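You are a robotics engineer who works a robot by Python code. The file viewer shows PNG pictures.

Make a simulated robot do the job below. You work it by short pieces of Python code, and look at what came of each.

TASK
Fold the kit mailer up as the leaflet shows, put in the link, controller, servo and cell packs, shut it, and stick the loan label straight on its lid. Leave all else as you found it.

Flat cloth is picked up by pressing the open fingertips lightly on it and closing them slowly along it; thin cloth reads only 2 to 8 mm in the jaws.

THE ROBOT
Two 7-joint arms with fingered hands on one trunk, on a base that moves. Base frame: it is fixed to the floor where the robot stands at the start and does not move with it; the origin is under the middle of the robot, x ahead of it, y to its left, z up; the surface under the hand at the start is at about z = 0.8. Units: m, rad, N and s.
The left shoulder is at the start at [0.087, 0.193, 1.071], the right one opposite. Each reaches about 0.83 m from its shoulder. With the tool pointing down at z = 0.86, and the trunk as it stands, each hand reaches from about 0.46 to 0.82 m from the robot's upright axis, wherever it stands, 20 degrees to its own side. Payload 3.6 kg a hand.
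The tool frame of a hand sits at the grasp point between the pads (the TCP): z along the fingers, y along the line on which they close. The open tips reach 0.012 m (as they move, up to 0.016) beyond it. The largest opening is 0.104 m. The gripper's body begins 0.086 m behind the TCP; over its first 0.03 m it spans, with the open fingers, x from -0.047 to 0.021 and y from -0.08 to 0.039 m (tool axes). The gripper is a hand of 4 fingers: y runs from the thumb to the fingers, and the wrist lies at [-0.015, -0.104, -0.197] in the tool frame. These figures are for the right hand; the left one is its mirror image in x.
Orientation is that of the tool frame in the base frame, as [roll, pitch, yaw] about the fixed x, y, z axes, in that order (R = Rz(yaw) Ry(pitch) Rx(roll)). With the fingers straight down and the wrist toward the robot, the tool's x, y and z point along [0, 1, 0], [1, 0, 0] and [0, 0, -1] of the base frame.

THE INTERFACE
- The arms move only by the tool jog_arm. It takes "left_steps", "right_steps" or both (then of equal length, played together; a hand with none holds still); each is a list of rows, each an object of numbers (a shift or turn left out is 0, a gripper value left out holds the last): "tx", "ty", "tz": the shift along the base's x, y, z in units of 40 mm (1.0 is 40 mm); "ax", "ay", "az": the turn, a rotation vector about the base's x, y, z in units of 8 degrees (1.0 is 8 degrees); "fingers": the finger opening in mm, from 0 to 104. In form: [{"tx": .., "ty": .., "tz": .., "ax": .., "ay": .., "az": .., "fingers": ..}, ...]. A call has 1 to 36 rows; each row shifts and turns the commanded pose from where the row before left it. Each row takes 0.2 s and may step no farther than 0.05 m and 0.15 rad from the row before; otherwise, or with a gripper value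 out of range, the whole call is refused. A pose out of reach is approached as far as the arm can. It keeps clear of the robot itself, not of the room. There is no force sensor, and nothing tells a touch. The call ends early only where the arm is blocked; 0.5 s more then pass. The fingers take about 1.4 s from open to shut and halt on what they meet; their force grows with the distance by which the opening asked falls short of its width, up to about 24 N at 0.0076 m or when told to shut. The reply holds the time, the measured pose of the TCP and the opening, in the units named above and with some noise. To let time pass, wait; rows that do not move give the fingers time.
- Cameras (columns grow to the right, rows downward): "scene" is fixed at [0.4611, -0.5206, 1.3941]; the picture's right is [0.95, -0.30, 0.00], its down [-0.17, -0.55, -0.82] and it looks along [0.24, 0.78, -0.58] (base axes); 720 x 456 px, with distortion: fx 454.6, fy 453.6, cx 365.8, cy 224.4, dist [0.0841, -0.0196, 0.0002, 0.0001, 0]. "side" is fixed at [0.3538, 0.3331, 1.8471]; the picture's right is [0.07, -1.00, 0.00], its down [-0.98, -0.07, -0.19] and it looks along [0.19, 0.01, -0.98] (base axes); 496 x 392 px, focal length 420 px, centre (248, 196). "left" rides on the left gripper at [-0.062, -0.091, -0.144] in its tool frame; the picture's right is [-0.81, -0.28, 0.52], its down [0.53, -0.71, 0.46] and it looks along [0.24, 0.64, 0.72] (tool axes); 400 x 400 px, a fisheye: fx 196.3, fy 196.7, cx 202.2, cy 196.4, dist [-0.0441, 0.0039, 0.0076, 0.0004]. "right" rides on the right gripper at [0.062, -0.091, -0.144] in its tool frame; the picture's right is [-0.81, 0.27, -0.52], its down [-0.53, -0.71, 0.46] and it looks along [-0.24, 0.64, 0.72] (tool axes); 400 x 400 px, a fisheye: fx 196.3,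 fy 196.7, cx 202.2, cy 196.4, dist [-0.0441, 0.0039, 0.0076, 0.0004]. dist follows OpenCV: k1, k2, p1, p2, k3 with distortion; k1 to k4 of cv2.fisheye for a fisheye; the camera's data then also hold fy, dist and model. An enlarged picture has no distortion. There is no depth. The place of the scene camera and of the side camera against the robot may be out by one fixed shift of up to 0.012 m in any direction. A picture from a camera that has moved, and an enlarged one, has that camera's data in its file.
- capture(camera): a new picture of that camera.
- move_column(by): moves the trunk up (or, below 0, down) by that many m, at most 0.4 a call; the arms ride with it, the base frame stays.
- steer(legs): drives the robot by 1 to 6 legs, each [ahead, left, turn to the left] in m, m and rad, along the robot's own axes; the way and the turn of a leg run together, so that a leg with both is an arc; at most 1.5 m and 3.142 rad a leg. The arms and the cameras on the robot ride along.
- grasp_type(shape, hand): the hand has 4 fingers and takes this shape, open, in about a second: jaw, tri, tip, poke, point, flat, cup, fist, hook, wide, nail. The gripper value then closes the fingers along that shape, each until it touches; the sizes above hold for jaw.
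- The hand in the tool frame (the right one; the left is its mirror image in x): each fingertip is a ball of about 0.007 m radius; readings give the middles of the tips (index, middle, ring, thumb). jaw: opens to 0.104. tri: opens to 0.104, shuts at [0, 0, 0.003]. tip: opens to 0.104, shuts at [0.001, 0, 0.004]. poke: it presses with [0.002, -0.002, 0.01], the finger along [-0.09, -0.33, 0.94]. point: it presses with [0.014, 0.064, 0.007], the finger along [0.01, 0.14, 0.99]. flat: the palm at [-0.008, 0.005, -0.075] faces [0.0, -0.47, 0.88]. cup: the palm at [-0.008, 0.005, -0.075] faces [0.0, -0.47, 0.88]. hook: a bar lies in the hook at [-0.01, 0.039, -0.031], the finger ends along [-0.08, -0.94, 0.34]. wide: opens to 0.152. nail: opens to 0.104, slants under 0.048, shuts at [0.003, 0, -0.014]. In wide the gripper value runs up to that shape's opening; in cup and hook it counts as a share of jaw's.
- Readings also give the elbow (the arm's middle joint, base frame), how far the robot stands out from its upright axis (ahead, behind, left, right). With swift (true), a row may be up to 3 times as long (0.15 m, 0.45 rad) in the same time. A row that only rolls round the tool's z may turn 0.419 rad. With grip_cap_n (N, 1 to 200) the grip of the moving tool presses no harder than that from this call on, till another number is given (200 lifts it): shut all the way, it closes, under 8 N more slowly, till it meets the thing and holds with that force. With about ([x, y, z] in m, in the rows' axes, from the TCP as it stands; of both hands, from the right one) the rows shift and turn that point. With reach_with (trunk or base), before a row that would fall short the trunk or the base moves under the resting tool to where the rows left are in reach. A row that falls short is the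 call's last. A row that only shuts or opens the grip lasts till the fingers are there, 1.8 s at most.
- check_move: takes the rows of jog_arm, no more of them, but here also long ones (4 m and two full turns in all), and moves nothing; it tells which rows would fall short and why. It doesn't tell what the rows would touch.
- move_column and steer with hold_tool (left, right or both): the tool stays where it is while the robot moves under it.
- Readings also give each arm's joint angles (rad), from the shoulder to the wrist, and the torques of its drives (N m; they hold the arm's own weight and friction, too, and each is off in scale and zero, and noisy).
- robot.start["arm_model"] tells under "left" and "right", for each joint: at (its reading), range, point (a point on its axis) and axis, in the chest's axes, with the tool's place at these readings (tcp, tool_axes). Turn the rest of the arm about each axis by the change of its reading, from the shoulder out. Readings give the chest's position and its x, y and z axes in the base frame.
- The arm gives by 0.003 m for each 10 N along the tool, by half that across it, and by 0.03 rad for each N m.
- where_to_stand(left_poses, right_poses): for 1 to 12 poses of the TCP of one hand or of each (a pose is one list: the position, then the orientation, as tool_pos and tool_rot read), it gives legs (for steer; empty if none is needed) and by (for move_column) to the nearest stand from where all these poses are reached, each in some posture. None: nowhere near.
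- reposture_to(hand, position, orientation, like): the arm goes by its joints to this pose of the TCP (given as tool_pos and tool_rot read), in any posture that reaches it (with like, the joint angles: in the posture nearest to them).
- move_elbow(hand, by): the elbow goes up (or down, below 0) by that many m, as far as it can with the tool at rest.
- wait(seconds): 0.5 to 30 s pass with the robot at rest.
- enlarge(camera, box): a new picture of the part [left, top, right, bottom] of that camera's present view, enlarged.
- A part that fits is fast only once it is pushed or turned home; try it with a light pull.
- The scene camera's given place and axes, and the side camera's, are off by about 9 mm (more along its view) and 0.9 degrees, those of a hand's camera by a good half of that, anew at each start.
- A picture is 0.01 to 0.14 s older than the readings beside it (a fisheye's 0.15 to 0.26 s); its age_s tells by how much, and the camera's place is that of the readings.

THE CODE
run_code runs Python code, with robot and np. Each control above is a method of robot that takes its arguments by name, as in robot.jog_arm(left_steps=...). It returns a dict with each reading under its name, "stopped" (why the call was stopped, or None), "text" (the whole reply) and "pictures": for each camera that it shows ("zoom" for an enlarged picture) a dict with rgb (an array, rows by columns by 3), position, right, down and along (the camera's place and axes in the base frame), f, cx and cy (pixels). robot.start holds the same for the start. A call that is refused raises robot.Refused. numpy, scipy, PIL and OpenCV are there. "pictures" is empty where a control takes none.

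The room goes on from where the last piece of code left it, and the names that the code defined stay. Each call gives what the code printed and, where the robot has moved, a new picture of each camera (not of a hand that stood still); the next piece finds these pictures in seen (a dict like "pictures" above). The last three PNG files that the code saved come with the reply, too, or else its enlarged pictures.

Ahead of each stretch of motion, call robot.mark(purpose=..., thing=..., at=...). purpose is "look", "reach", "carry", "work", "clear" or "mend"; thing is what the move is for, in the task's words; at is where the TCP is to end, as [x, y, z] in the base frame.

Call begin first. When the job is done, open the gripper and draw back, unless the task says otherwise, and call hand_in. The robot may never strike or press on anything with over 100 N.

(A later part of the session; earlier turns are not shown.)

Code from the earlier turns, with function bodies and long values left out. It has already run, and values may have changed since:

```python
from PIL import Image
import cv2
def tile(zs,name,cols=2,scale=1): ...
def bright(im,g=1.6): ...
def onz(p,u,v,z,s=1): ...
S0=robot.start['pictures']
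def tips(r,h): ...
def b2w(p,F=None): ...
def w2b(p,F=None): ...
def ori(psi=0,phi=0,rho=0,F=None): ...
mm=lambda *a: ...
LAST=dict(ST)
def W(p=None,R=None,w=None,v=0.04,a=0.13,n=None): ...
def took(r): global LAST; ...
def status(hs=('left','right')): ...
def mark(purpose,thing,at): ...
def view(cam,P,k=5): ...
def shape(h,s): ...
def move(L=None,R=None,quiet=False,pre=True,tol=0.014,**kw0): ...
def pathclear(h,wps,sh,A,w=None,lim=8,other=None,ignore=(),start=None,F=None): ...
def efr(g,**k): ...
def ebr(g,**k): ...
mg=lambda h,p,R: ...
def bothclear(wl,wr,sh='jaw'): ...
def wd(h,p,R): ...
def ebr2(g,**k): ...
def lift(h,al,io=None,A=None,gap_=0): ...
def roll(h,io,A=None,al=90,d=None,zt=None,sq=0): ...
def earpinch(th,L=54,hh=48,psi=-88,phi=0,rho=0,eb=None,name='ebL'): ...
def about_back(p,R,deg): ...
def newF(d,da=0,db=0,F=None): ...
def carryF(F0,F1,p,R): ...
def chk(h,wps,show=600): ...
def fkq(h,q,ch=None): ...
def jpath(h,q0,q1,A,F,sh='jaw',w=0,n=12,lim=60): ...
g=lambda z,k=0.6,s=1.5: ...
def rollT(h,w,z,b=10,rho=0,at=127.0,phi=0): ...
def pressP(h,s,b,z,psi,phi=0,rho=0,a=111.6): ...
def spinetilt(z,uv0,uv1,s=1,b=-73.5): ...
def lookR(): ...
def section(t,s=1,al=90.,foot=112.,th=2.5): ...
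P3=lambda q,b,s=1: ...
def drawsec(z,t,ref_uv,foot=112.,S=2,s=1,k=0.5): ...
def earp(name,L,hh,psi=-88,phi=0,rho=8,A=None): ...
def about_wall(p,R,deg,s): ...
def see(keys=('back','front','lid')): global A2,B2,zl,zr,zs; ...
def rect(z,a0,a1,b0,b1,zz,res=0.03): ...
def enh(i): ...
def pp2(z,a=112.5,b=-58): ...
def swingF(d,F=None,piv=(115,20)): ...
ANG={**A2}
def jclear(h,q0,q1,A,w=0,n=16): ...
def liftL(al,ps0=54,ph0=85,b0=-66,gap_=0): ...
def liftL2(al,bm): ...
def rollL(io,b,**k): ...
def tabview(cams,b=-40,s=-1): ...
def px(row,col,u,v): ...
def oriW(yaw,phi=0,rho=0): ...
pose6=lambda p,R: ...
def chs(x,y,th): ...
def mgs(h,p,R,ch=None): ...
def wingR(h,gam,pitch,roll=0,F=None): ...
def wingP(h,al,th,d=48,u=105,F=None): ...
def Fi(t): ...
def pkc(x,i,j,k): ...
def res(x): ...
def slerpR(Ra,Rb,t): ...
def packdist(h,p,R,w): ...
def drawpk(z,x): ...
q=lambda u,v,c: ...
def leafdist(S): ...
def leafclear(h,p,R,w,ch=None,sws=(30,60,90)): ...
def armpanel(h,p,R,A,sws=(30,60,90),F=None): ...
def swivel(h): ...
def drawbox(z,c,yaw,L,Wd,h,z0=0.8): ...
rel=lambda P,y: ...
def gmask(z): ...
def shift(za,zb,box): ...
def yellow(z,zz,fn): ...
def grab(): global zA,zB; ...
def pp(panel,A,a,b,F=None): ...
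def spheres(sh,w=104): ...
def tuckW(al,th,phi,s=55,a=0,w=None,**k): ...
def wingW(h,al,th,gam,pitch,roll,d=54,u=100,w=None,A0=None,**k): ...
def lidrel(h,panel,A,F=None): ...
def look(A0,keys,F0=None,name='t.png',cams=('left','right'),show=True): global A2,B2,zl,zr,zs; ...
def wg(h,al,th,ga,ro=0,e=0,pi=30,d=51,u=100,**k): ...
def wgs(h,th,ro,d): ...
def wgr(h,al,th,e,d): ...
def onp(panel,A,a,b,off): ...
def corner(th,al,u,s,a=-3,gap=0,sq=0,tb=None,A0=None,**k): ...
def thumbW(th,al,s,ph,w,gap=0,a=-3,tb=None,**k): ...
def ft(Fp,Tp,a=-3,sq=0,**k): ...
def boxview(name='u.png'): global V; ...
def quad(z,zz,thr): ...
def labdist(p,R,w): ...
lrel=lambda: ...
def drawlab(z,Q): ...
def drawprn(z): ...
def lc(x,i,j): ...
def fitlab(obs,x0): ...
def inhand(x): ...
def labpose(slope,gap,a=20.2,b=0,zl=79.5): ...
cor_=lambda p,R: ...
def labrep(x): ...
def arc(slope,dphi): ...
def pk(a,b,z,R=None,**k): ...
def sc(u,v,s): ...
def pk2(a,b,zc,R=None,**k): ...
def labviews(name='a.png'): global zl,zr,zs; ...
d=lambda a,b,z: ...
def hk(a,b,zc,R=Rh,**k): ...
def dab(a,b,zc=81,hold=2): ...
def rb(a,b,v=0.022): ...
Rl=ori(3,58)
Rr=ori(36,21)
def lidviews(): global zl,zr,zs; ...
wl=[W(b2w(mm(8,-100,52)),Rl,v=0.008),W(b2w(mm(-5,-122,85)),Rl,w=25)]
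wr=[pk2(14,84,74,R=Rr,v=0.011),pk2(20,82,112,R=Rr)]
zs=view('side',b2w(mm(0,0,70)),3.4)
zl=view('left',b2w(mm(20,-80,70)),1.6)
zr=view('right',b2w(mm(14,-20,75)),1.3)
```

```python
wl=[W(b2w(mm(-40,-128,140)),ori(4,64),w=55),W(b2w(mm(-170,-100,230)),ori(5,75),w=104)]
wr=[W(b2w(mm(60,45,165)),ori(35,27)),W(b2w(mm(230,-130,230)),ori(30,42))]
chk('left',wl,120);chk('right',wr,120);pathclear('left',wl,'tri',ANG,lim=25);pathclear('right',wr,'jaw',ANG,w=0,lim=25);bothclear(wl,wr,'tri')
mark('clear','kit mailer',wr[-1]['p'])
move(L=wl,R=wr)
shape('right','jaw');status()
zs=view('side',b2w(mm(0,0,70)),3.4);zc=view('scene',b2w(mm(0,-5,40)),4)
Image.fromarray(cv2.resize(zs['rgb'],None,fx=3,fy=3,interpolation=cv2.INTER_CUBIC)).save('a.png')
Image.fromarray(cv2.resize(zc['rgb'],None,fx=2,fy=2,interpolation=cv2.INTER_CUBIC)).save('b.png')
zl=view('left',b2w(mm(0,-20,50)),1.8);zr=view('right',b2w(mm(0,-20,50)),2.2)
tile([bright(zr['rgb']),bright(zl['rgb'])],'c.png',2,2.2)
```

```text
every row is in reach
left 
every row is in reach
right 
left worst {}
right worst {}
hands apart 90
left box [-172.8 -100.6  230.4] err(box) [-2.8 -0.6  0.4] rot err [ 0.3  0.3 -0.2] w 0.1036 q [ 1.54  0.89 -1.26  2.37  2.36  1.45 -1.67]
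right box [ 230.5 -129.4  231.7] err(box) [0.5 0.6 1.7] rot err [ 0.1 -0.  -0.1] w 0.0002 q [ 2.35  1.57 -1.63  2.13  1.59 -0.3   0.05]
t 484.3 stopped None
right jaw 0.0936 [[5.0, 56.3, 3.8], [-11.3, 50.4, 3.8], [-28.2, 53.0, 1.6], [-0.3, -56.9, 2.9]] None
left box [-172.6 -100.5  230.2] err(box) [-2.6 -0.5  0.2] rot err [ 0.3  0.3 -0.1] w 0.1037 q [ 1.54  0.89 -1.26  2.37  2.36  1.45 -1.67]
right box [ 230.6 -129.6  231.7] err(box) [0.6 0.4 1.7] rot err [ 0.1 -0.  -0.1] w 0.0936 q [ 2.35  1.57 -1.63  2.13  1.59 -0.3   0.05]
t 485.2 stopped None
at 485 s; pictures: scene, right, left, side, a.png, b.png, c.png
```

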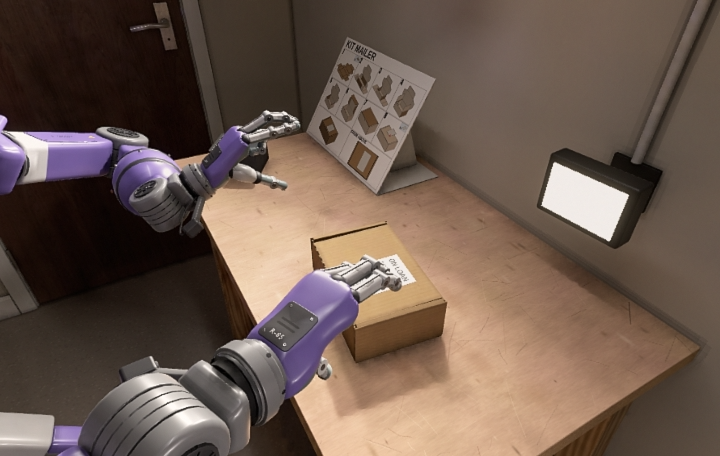

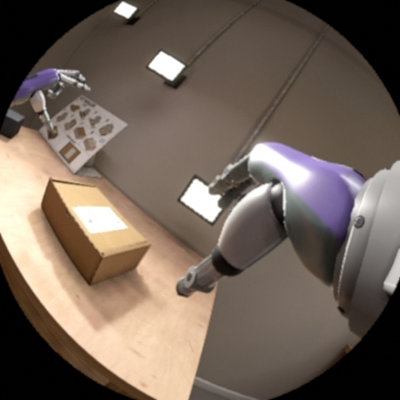

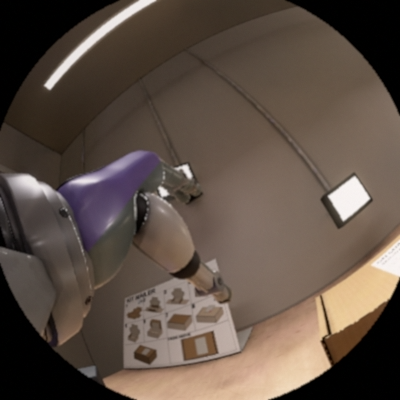

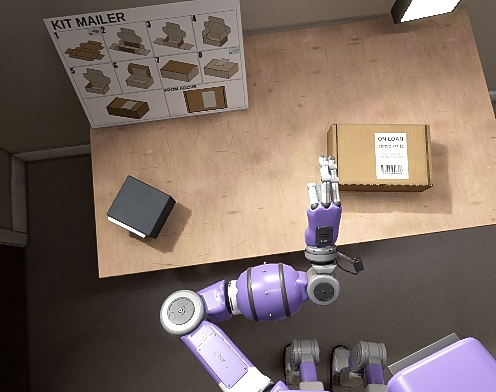

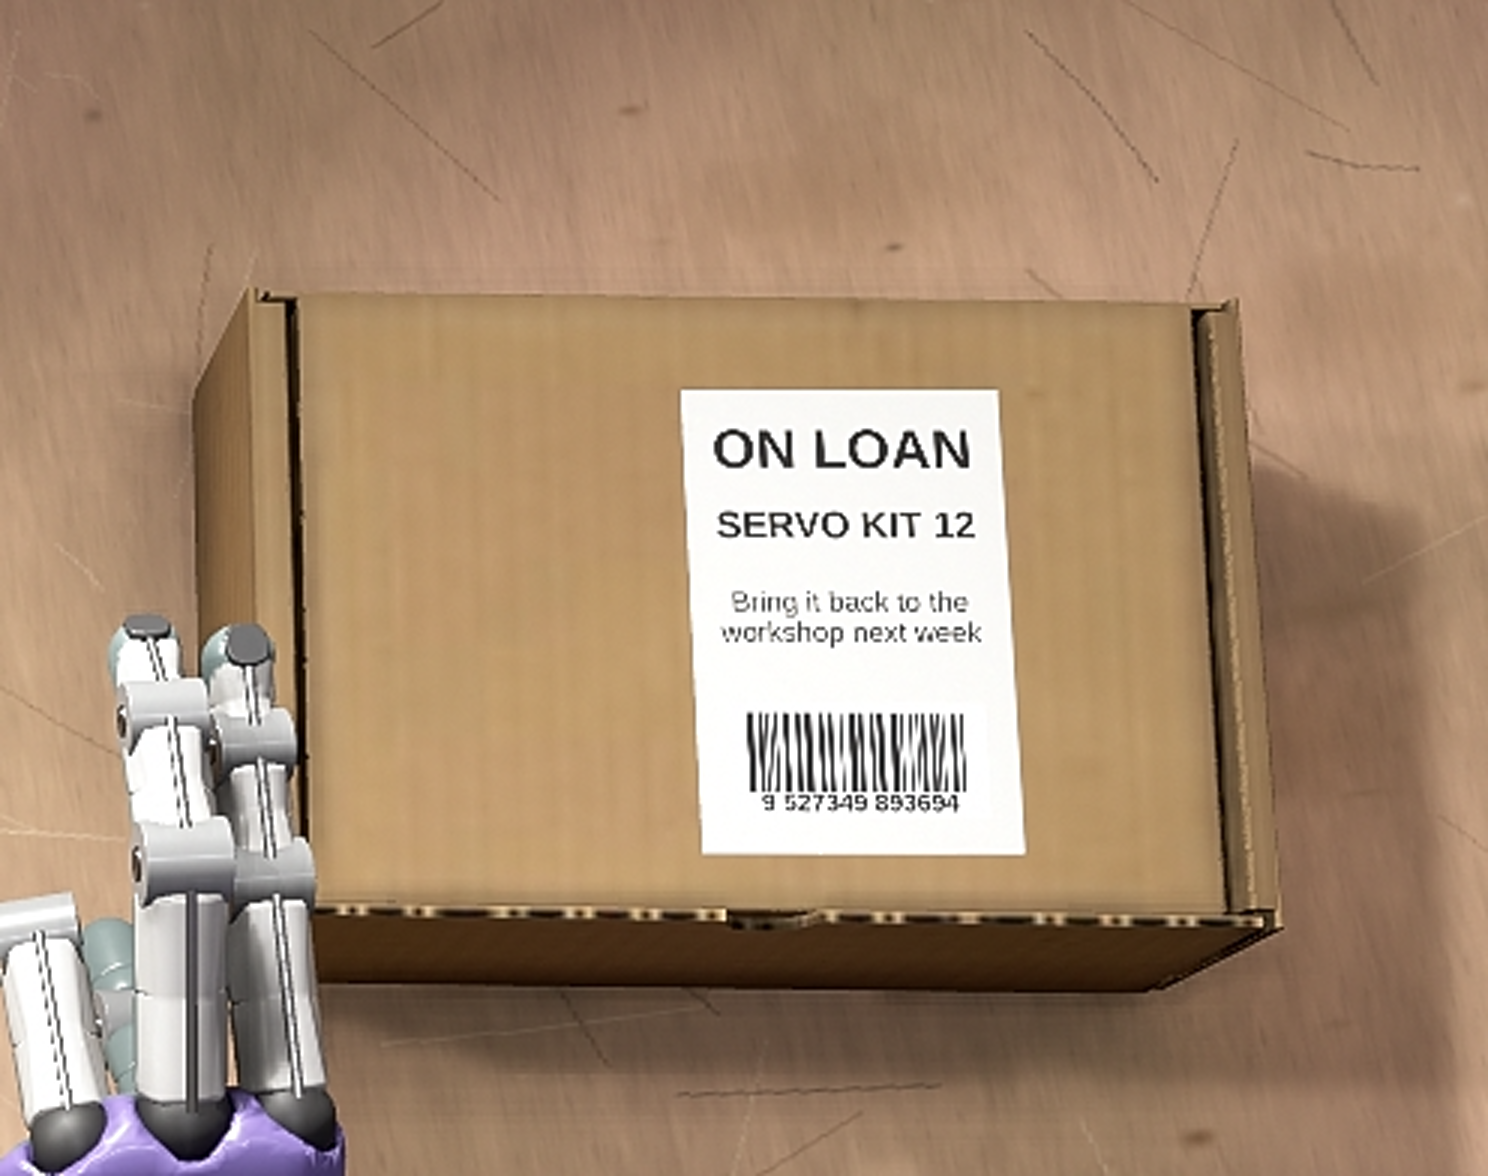

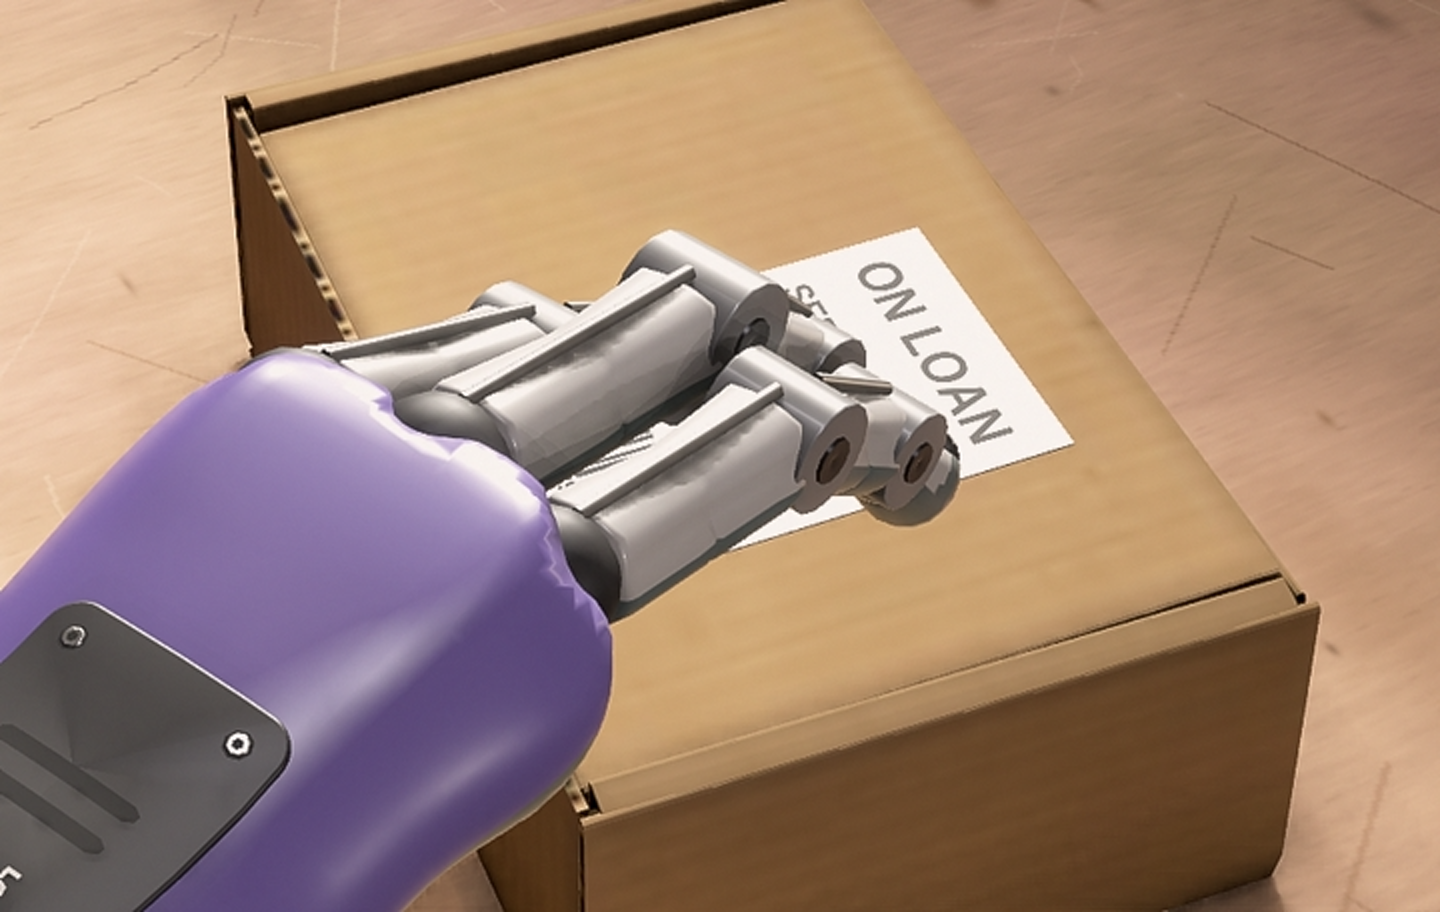

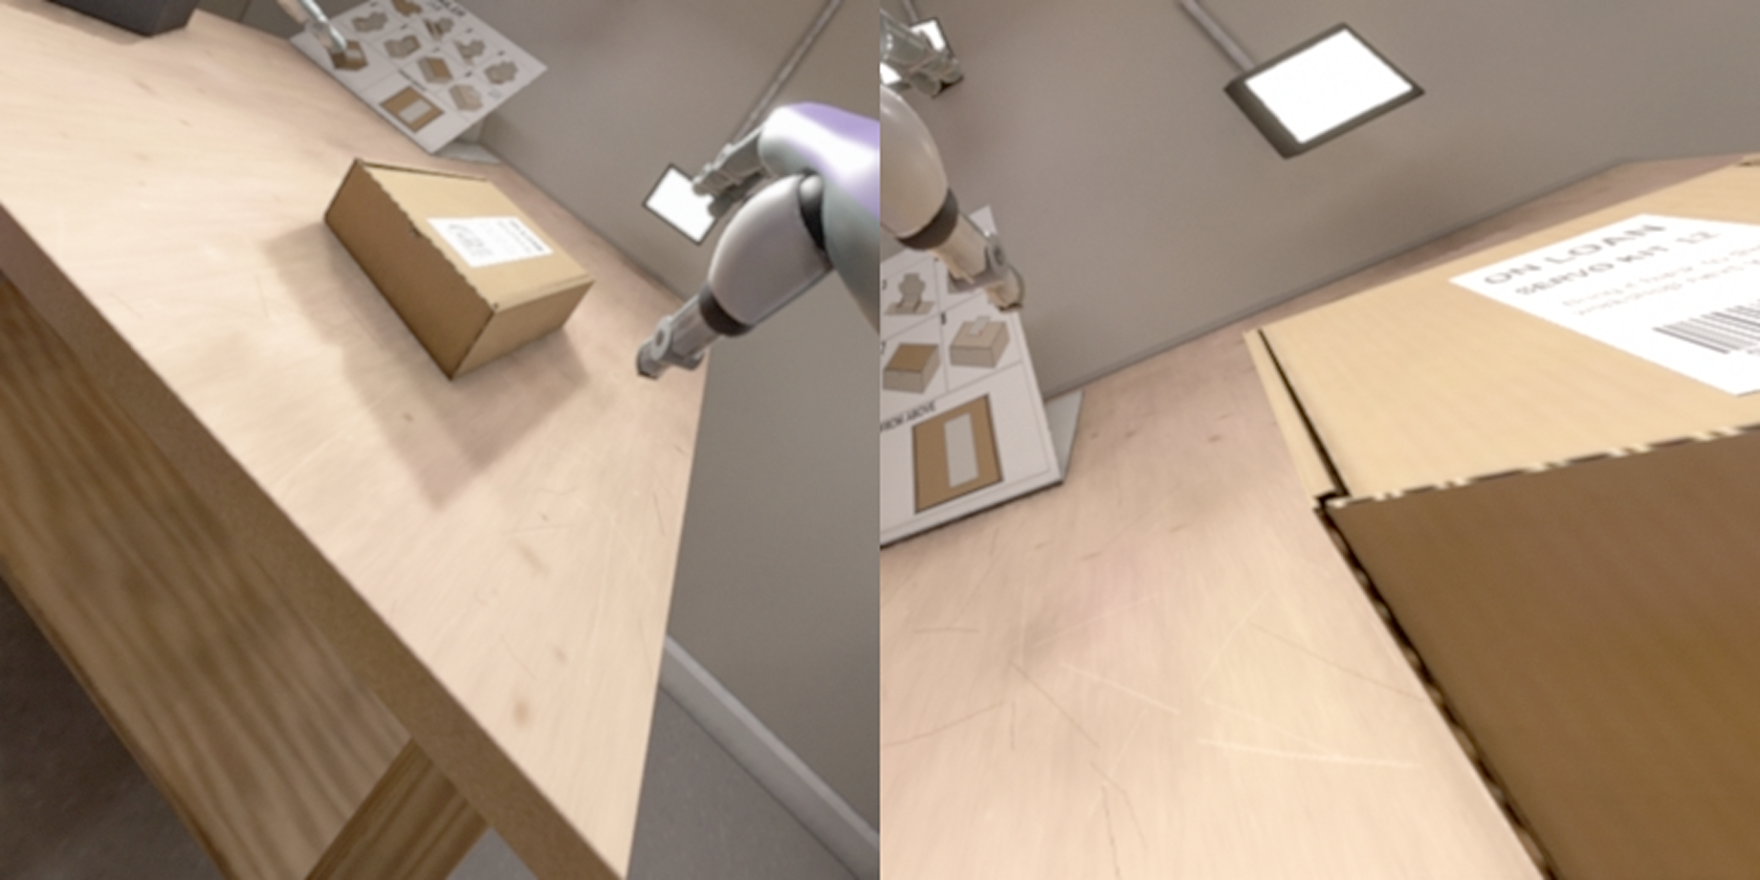

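```python
z0=zs
r=robot.wait(seconds=4);took(r)
zs=view('side',b2w(mm(0,0,70)),3.4)
a=cv2.GaussianBlur(z0['rgb'].astype(np.float32).mean(2),(0,0),1);b=cv2.GaussianBlur(zs['rgb'].astype(np.float32).mean(2),(0,0),1)
print('shift px',cv2.phaseCorrelate(a[110:300,210:360].copy(),b[110:300,210:360].copy())[0])
P=lambda u,v:(w2b(onz(zs,*sc(u,v,3),0.879))*1000)[:2]
lab=[P(681,391),P(998,391),P(1026,854),P(702,854)];lid=[P(298,293),P(1191,303),P(1226,914),P(308,901)]
ang=lambda p,q:np.degrees(np.arctan2(*(q-p)[::-1]))
print('label',np.round(lab,1),'lid',np.round(lid,1))
print('skew',ang(lab[0],lab[1])-ang(lid[0],lid[1]),ang(lab[3],lab[2])-ang(lid[3],lid[2]),ang(lab[3],lab[0])-ang(lid[3],lid[0]),'offset',np.mean(lab,0)-np.mean(lid,0))
tile([S0['side']['rgb'],robot.capture(camera='side')['pictures']['side']['rgb']],'a.png',2,1.9)
```

```text
shift px (-0.002863066581156204, 0.0039899328430124115)
label [[-16.2  47.9]
 [ 60.1  48.9]
 [ 60.3 -65.9]
 [-16.  -67. ]] lid [[-107.9   71.6]
 [ 108.    71.8]
 [ 106.4  -79.8]
 [-109.3  -79.7]]
skew 0.6891941671154638 0.8282471209671329 0.6021128205781991 offset [22.7411 -5.0506]
at 489 s; pictures: scene, side, a.png
```

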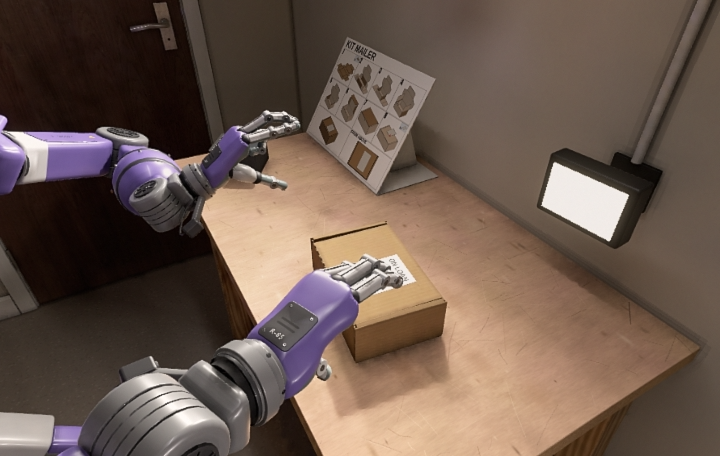

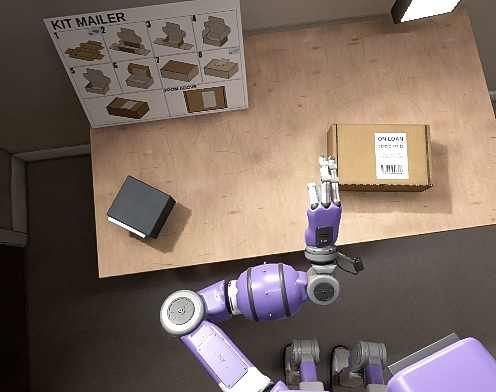

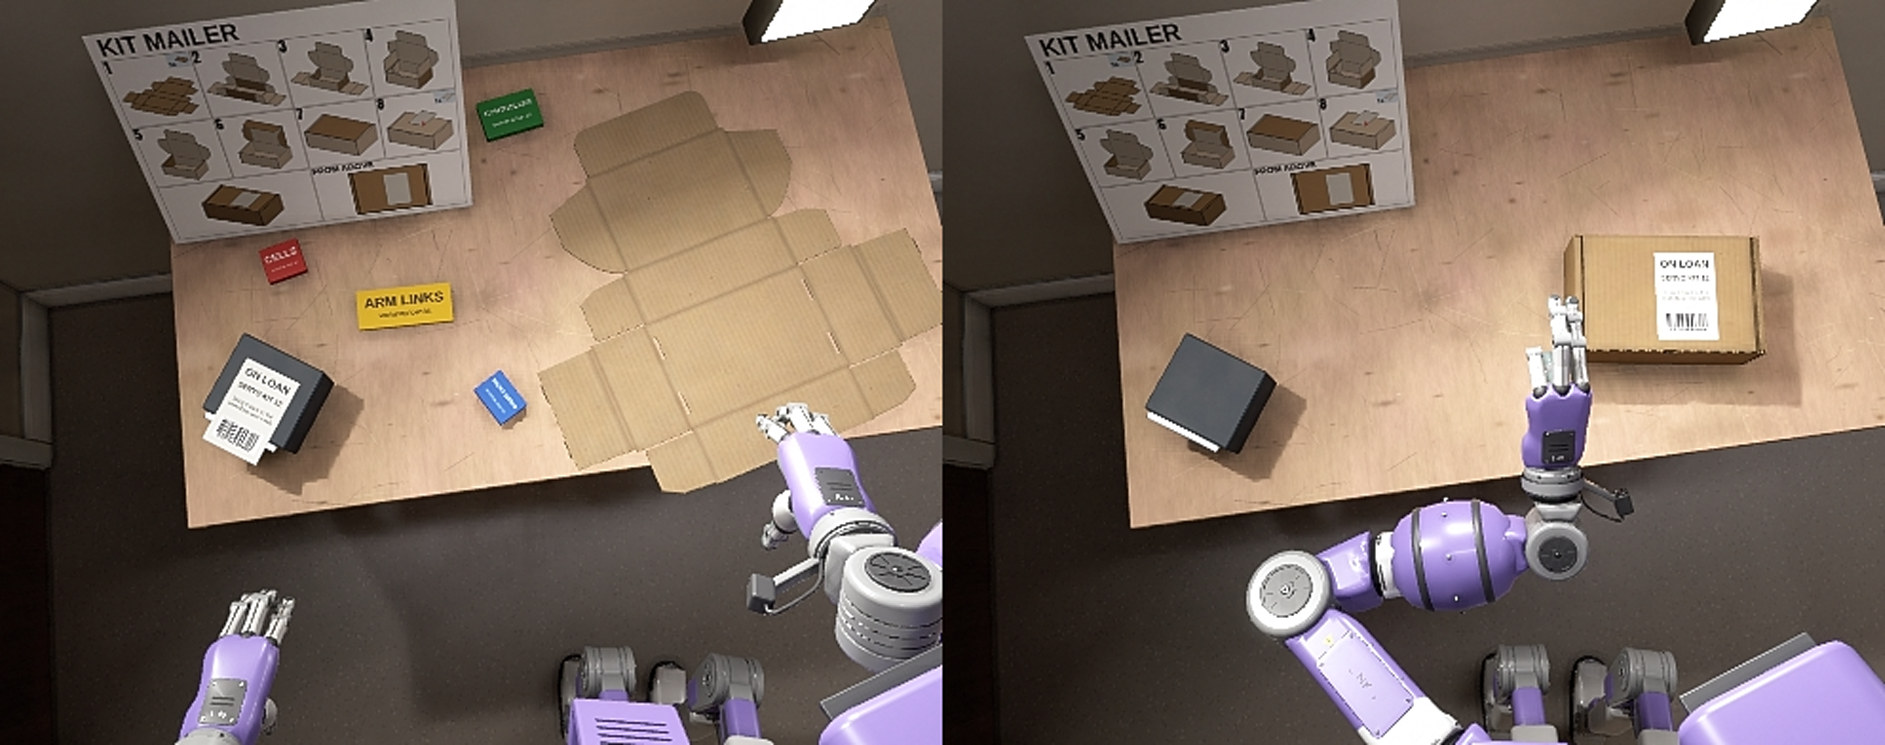

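Request:
hand_in()

```text
Handed in.
```

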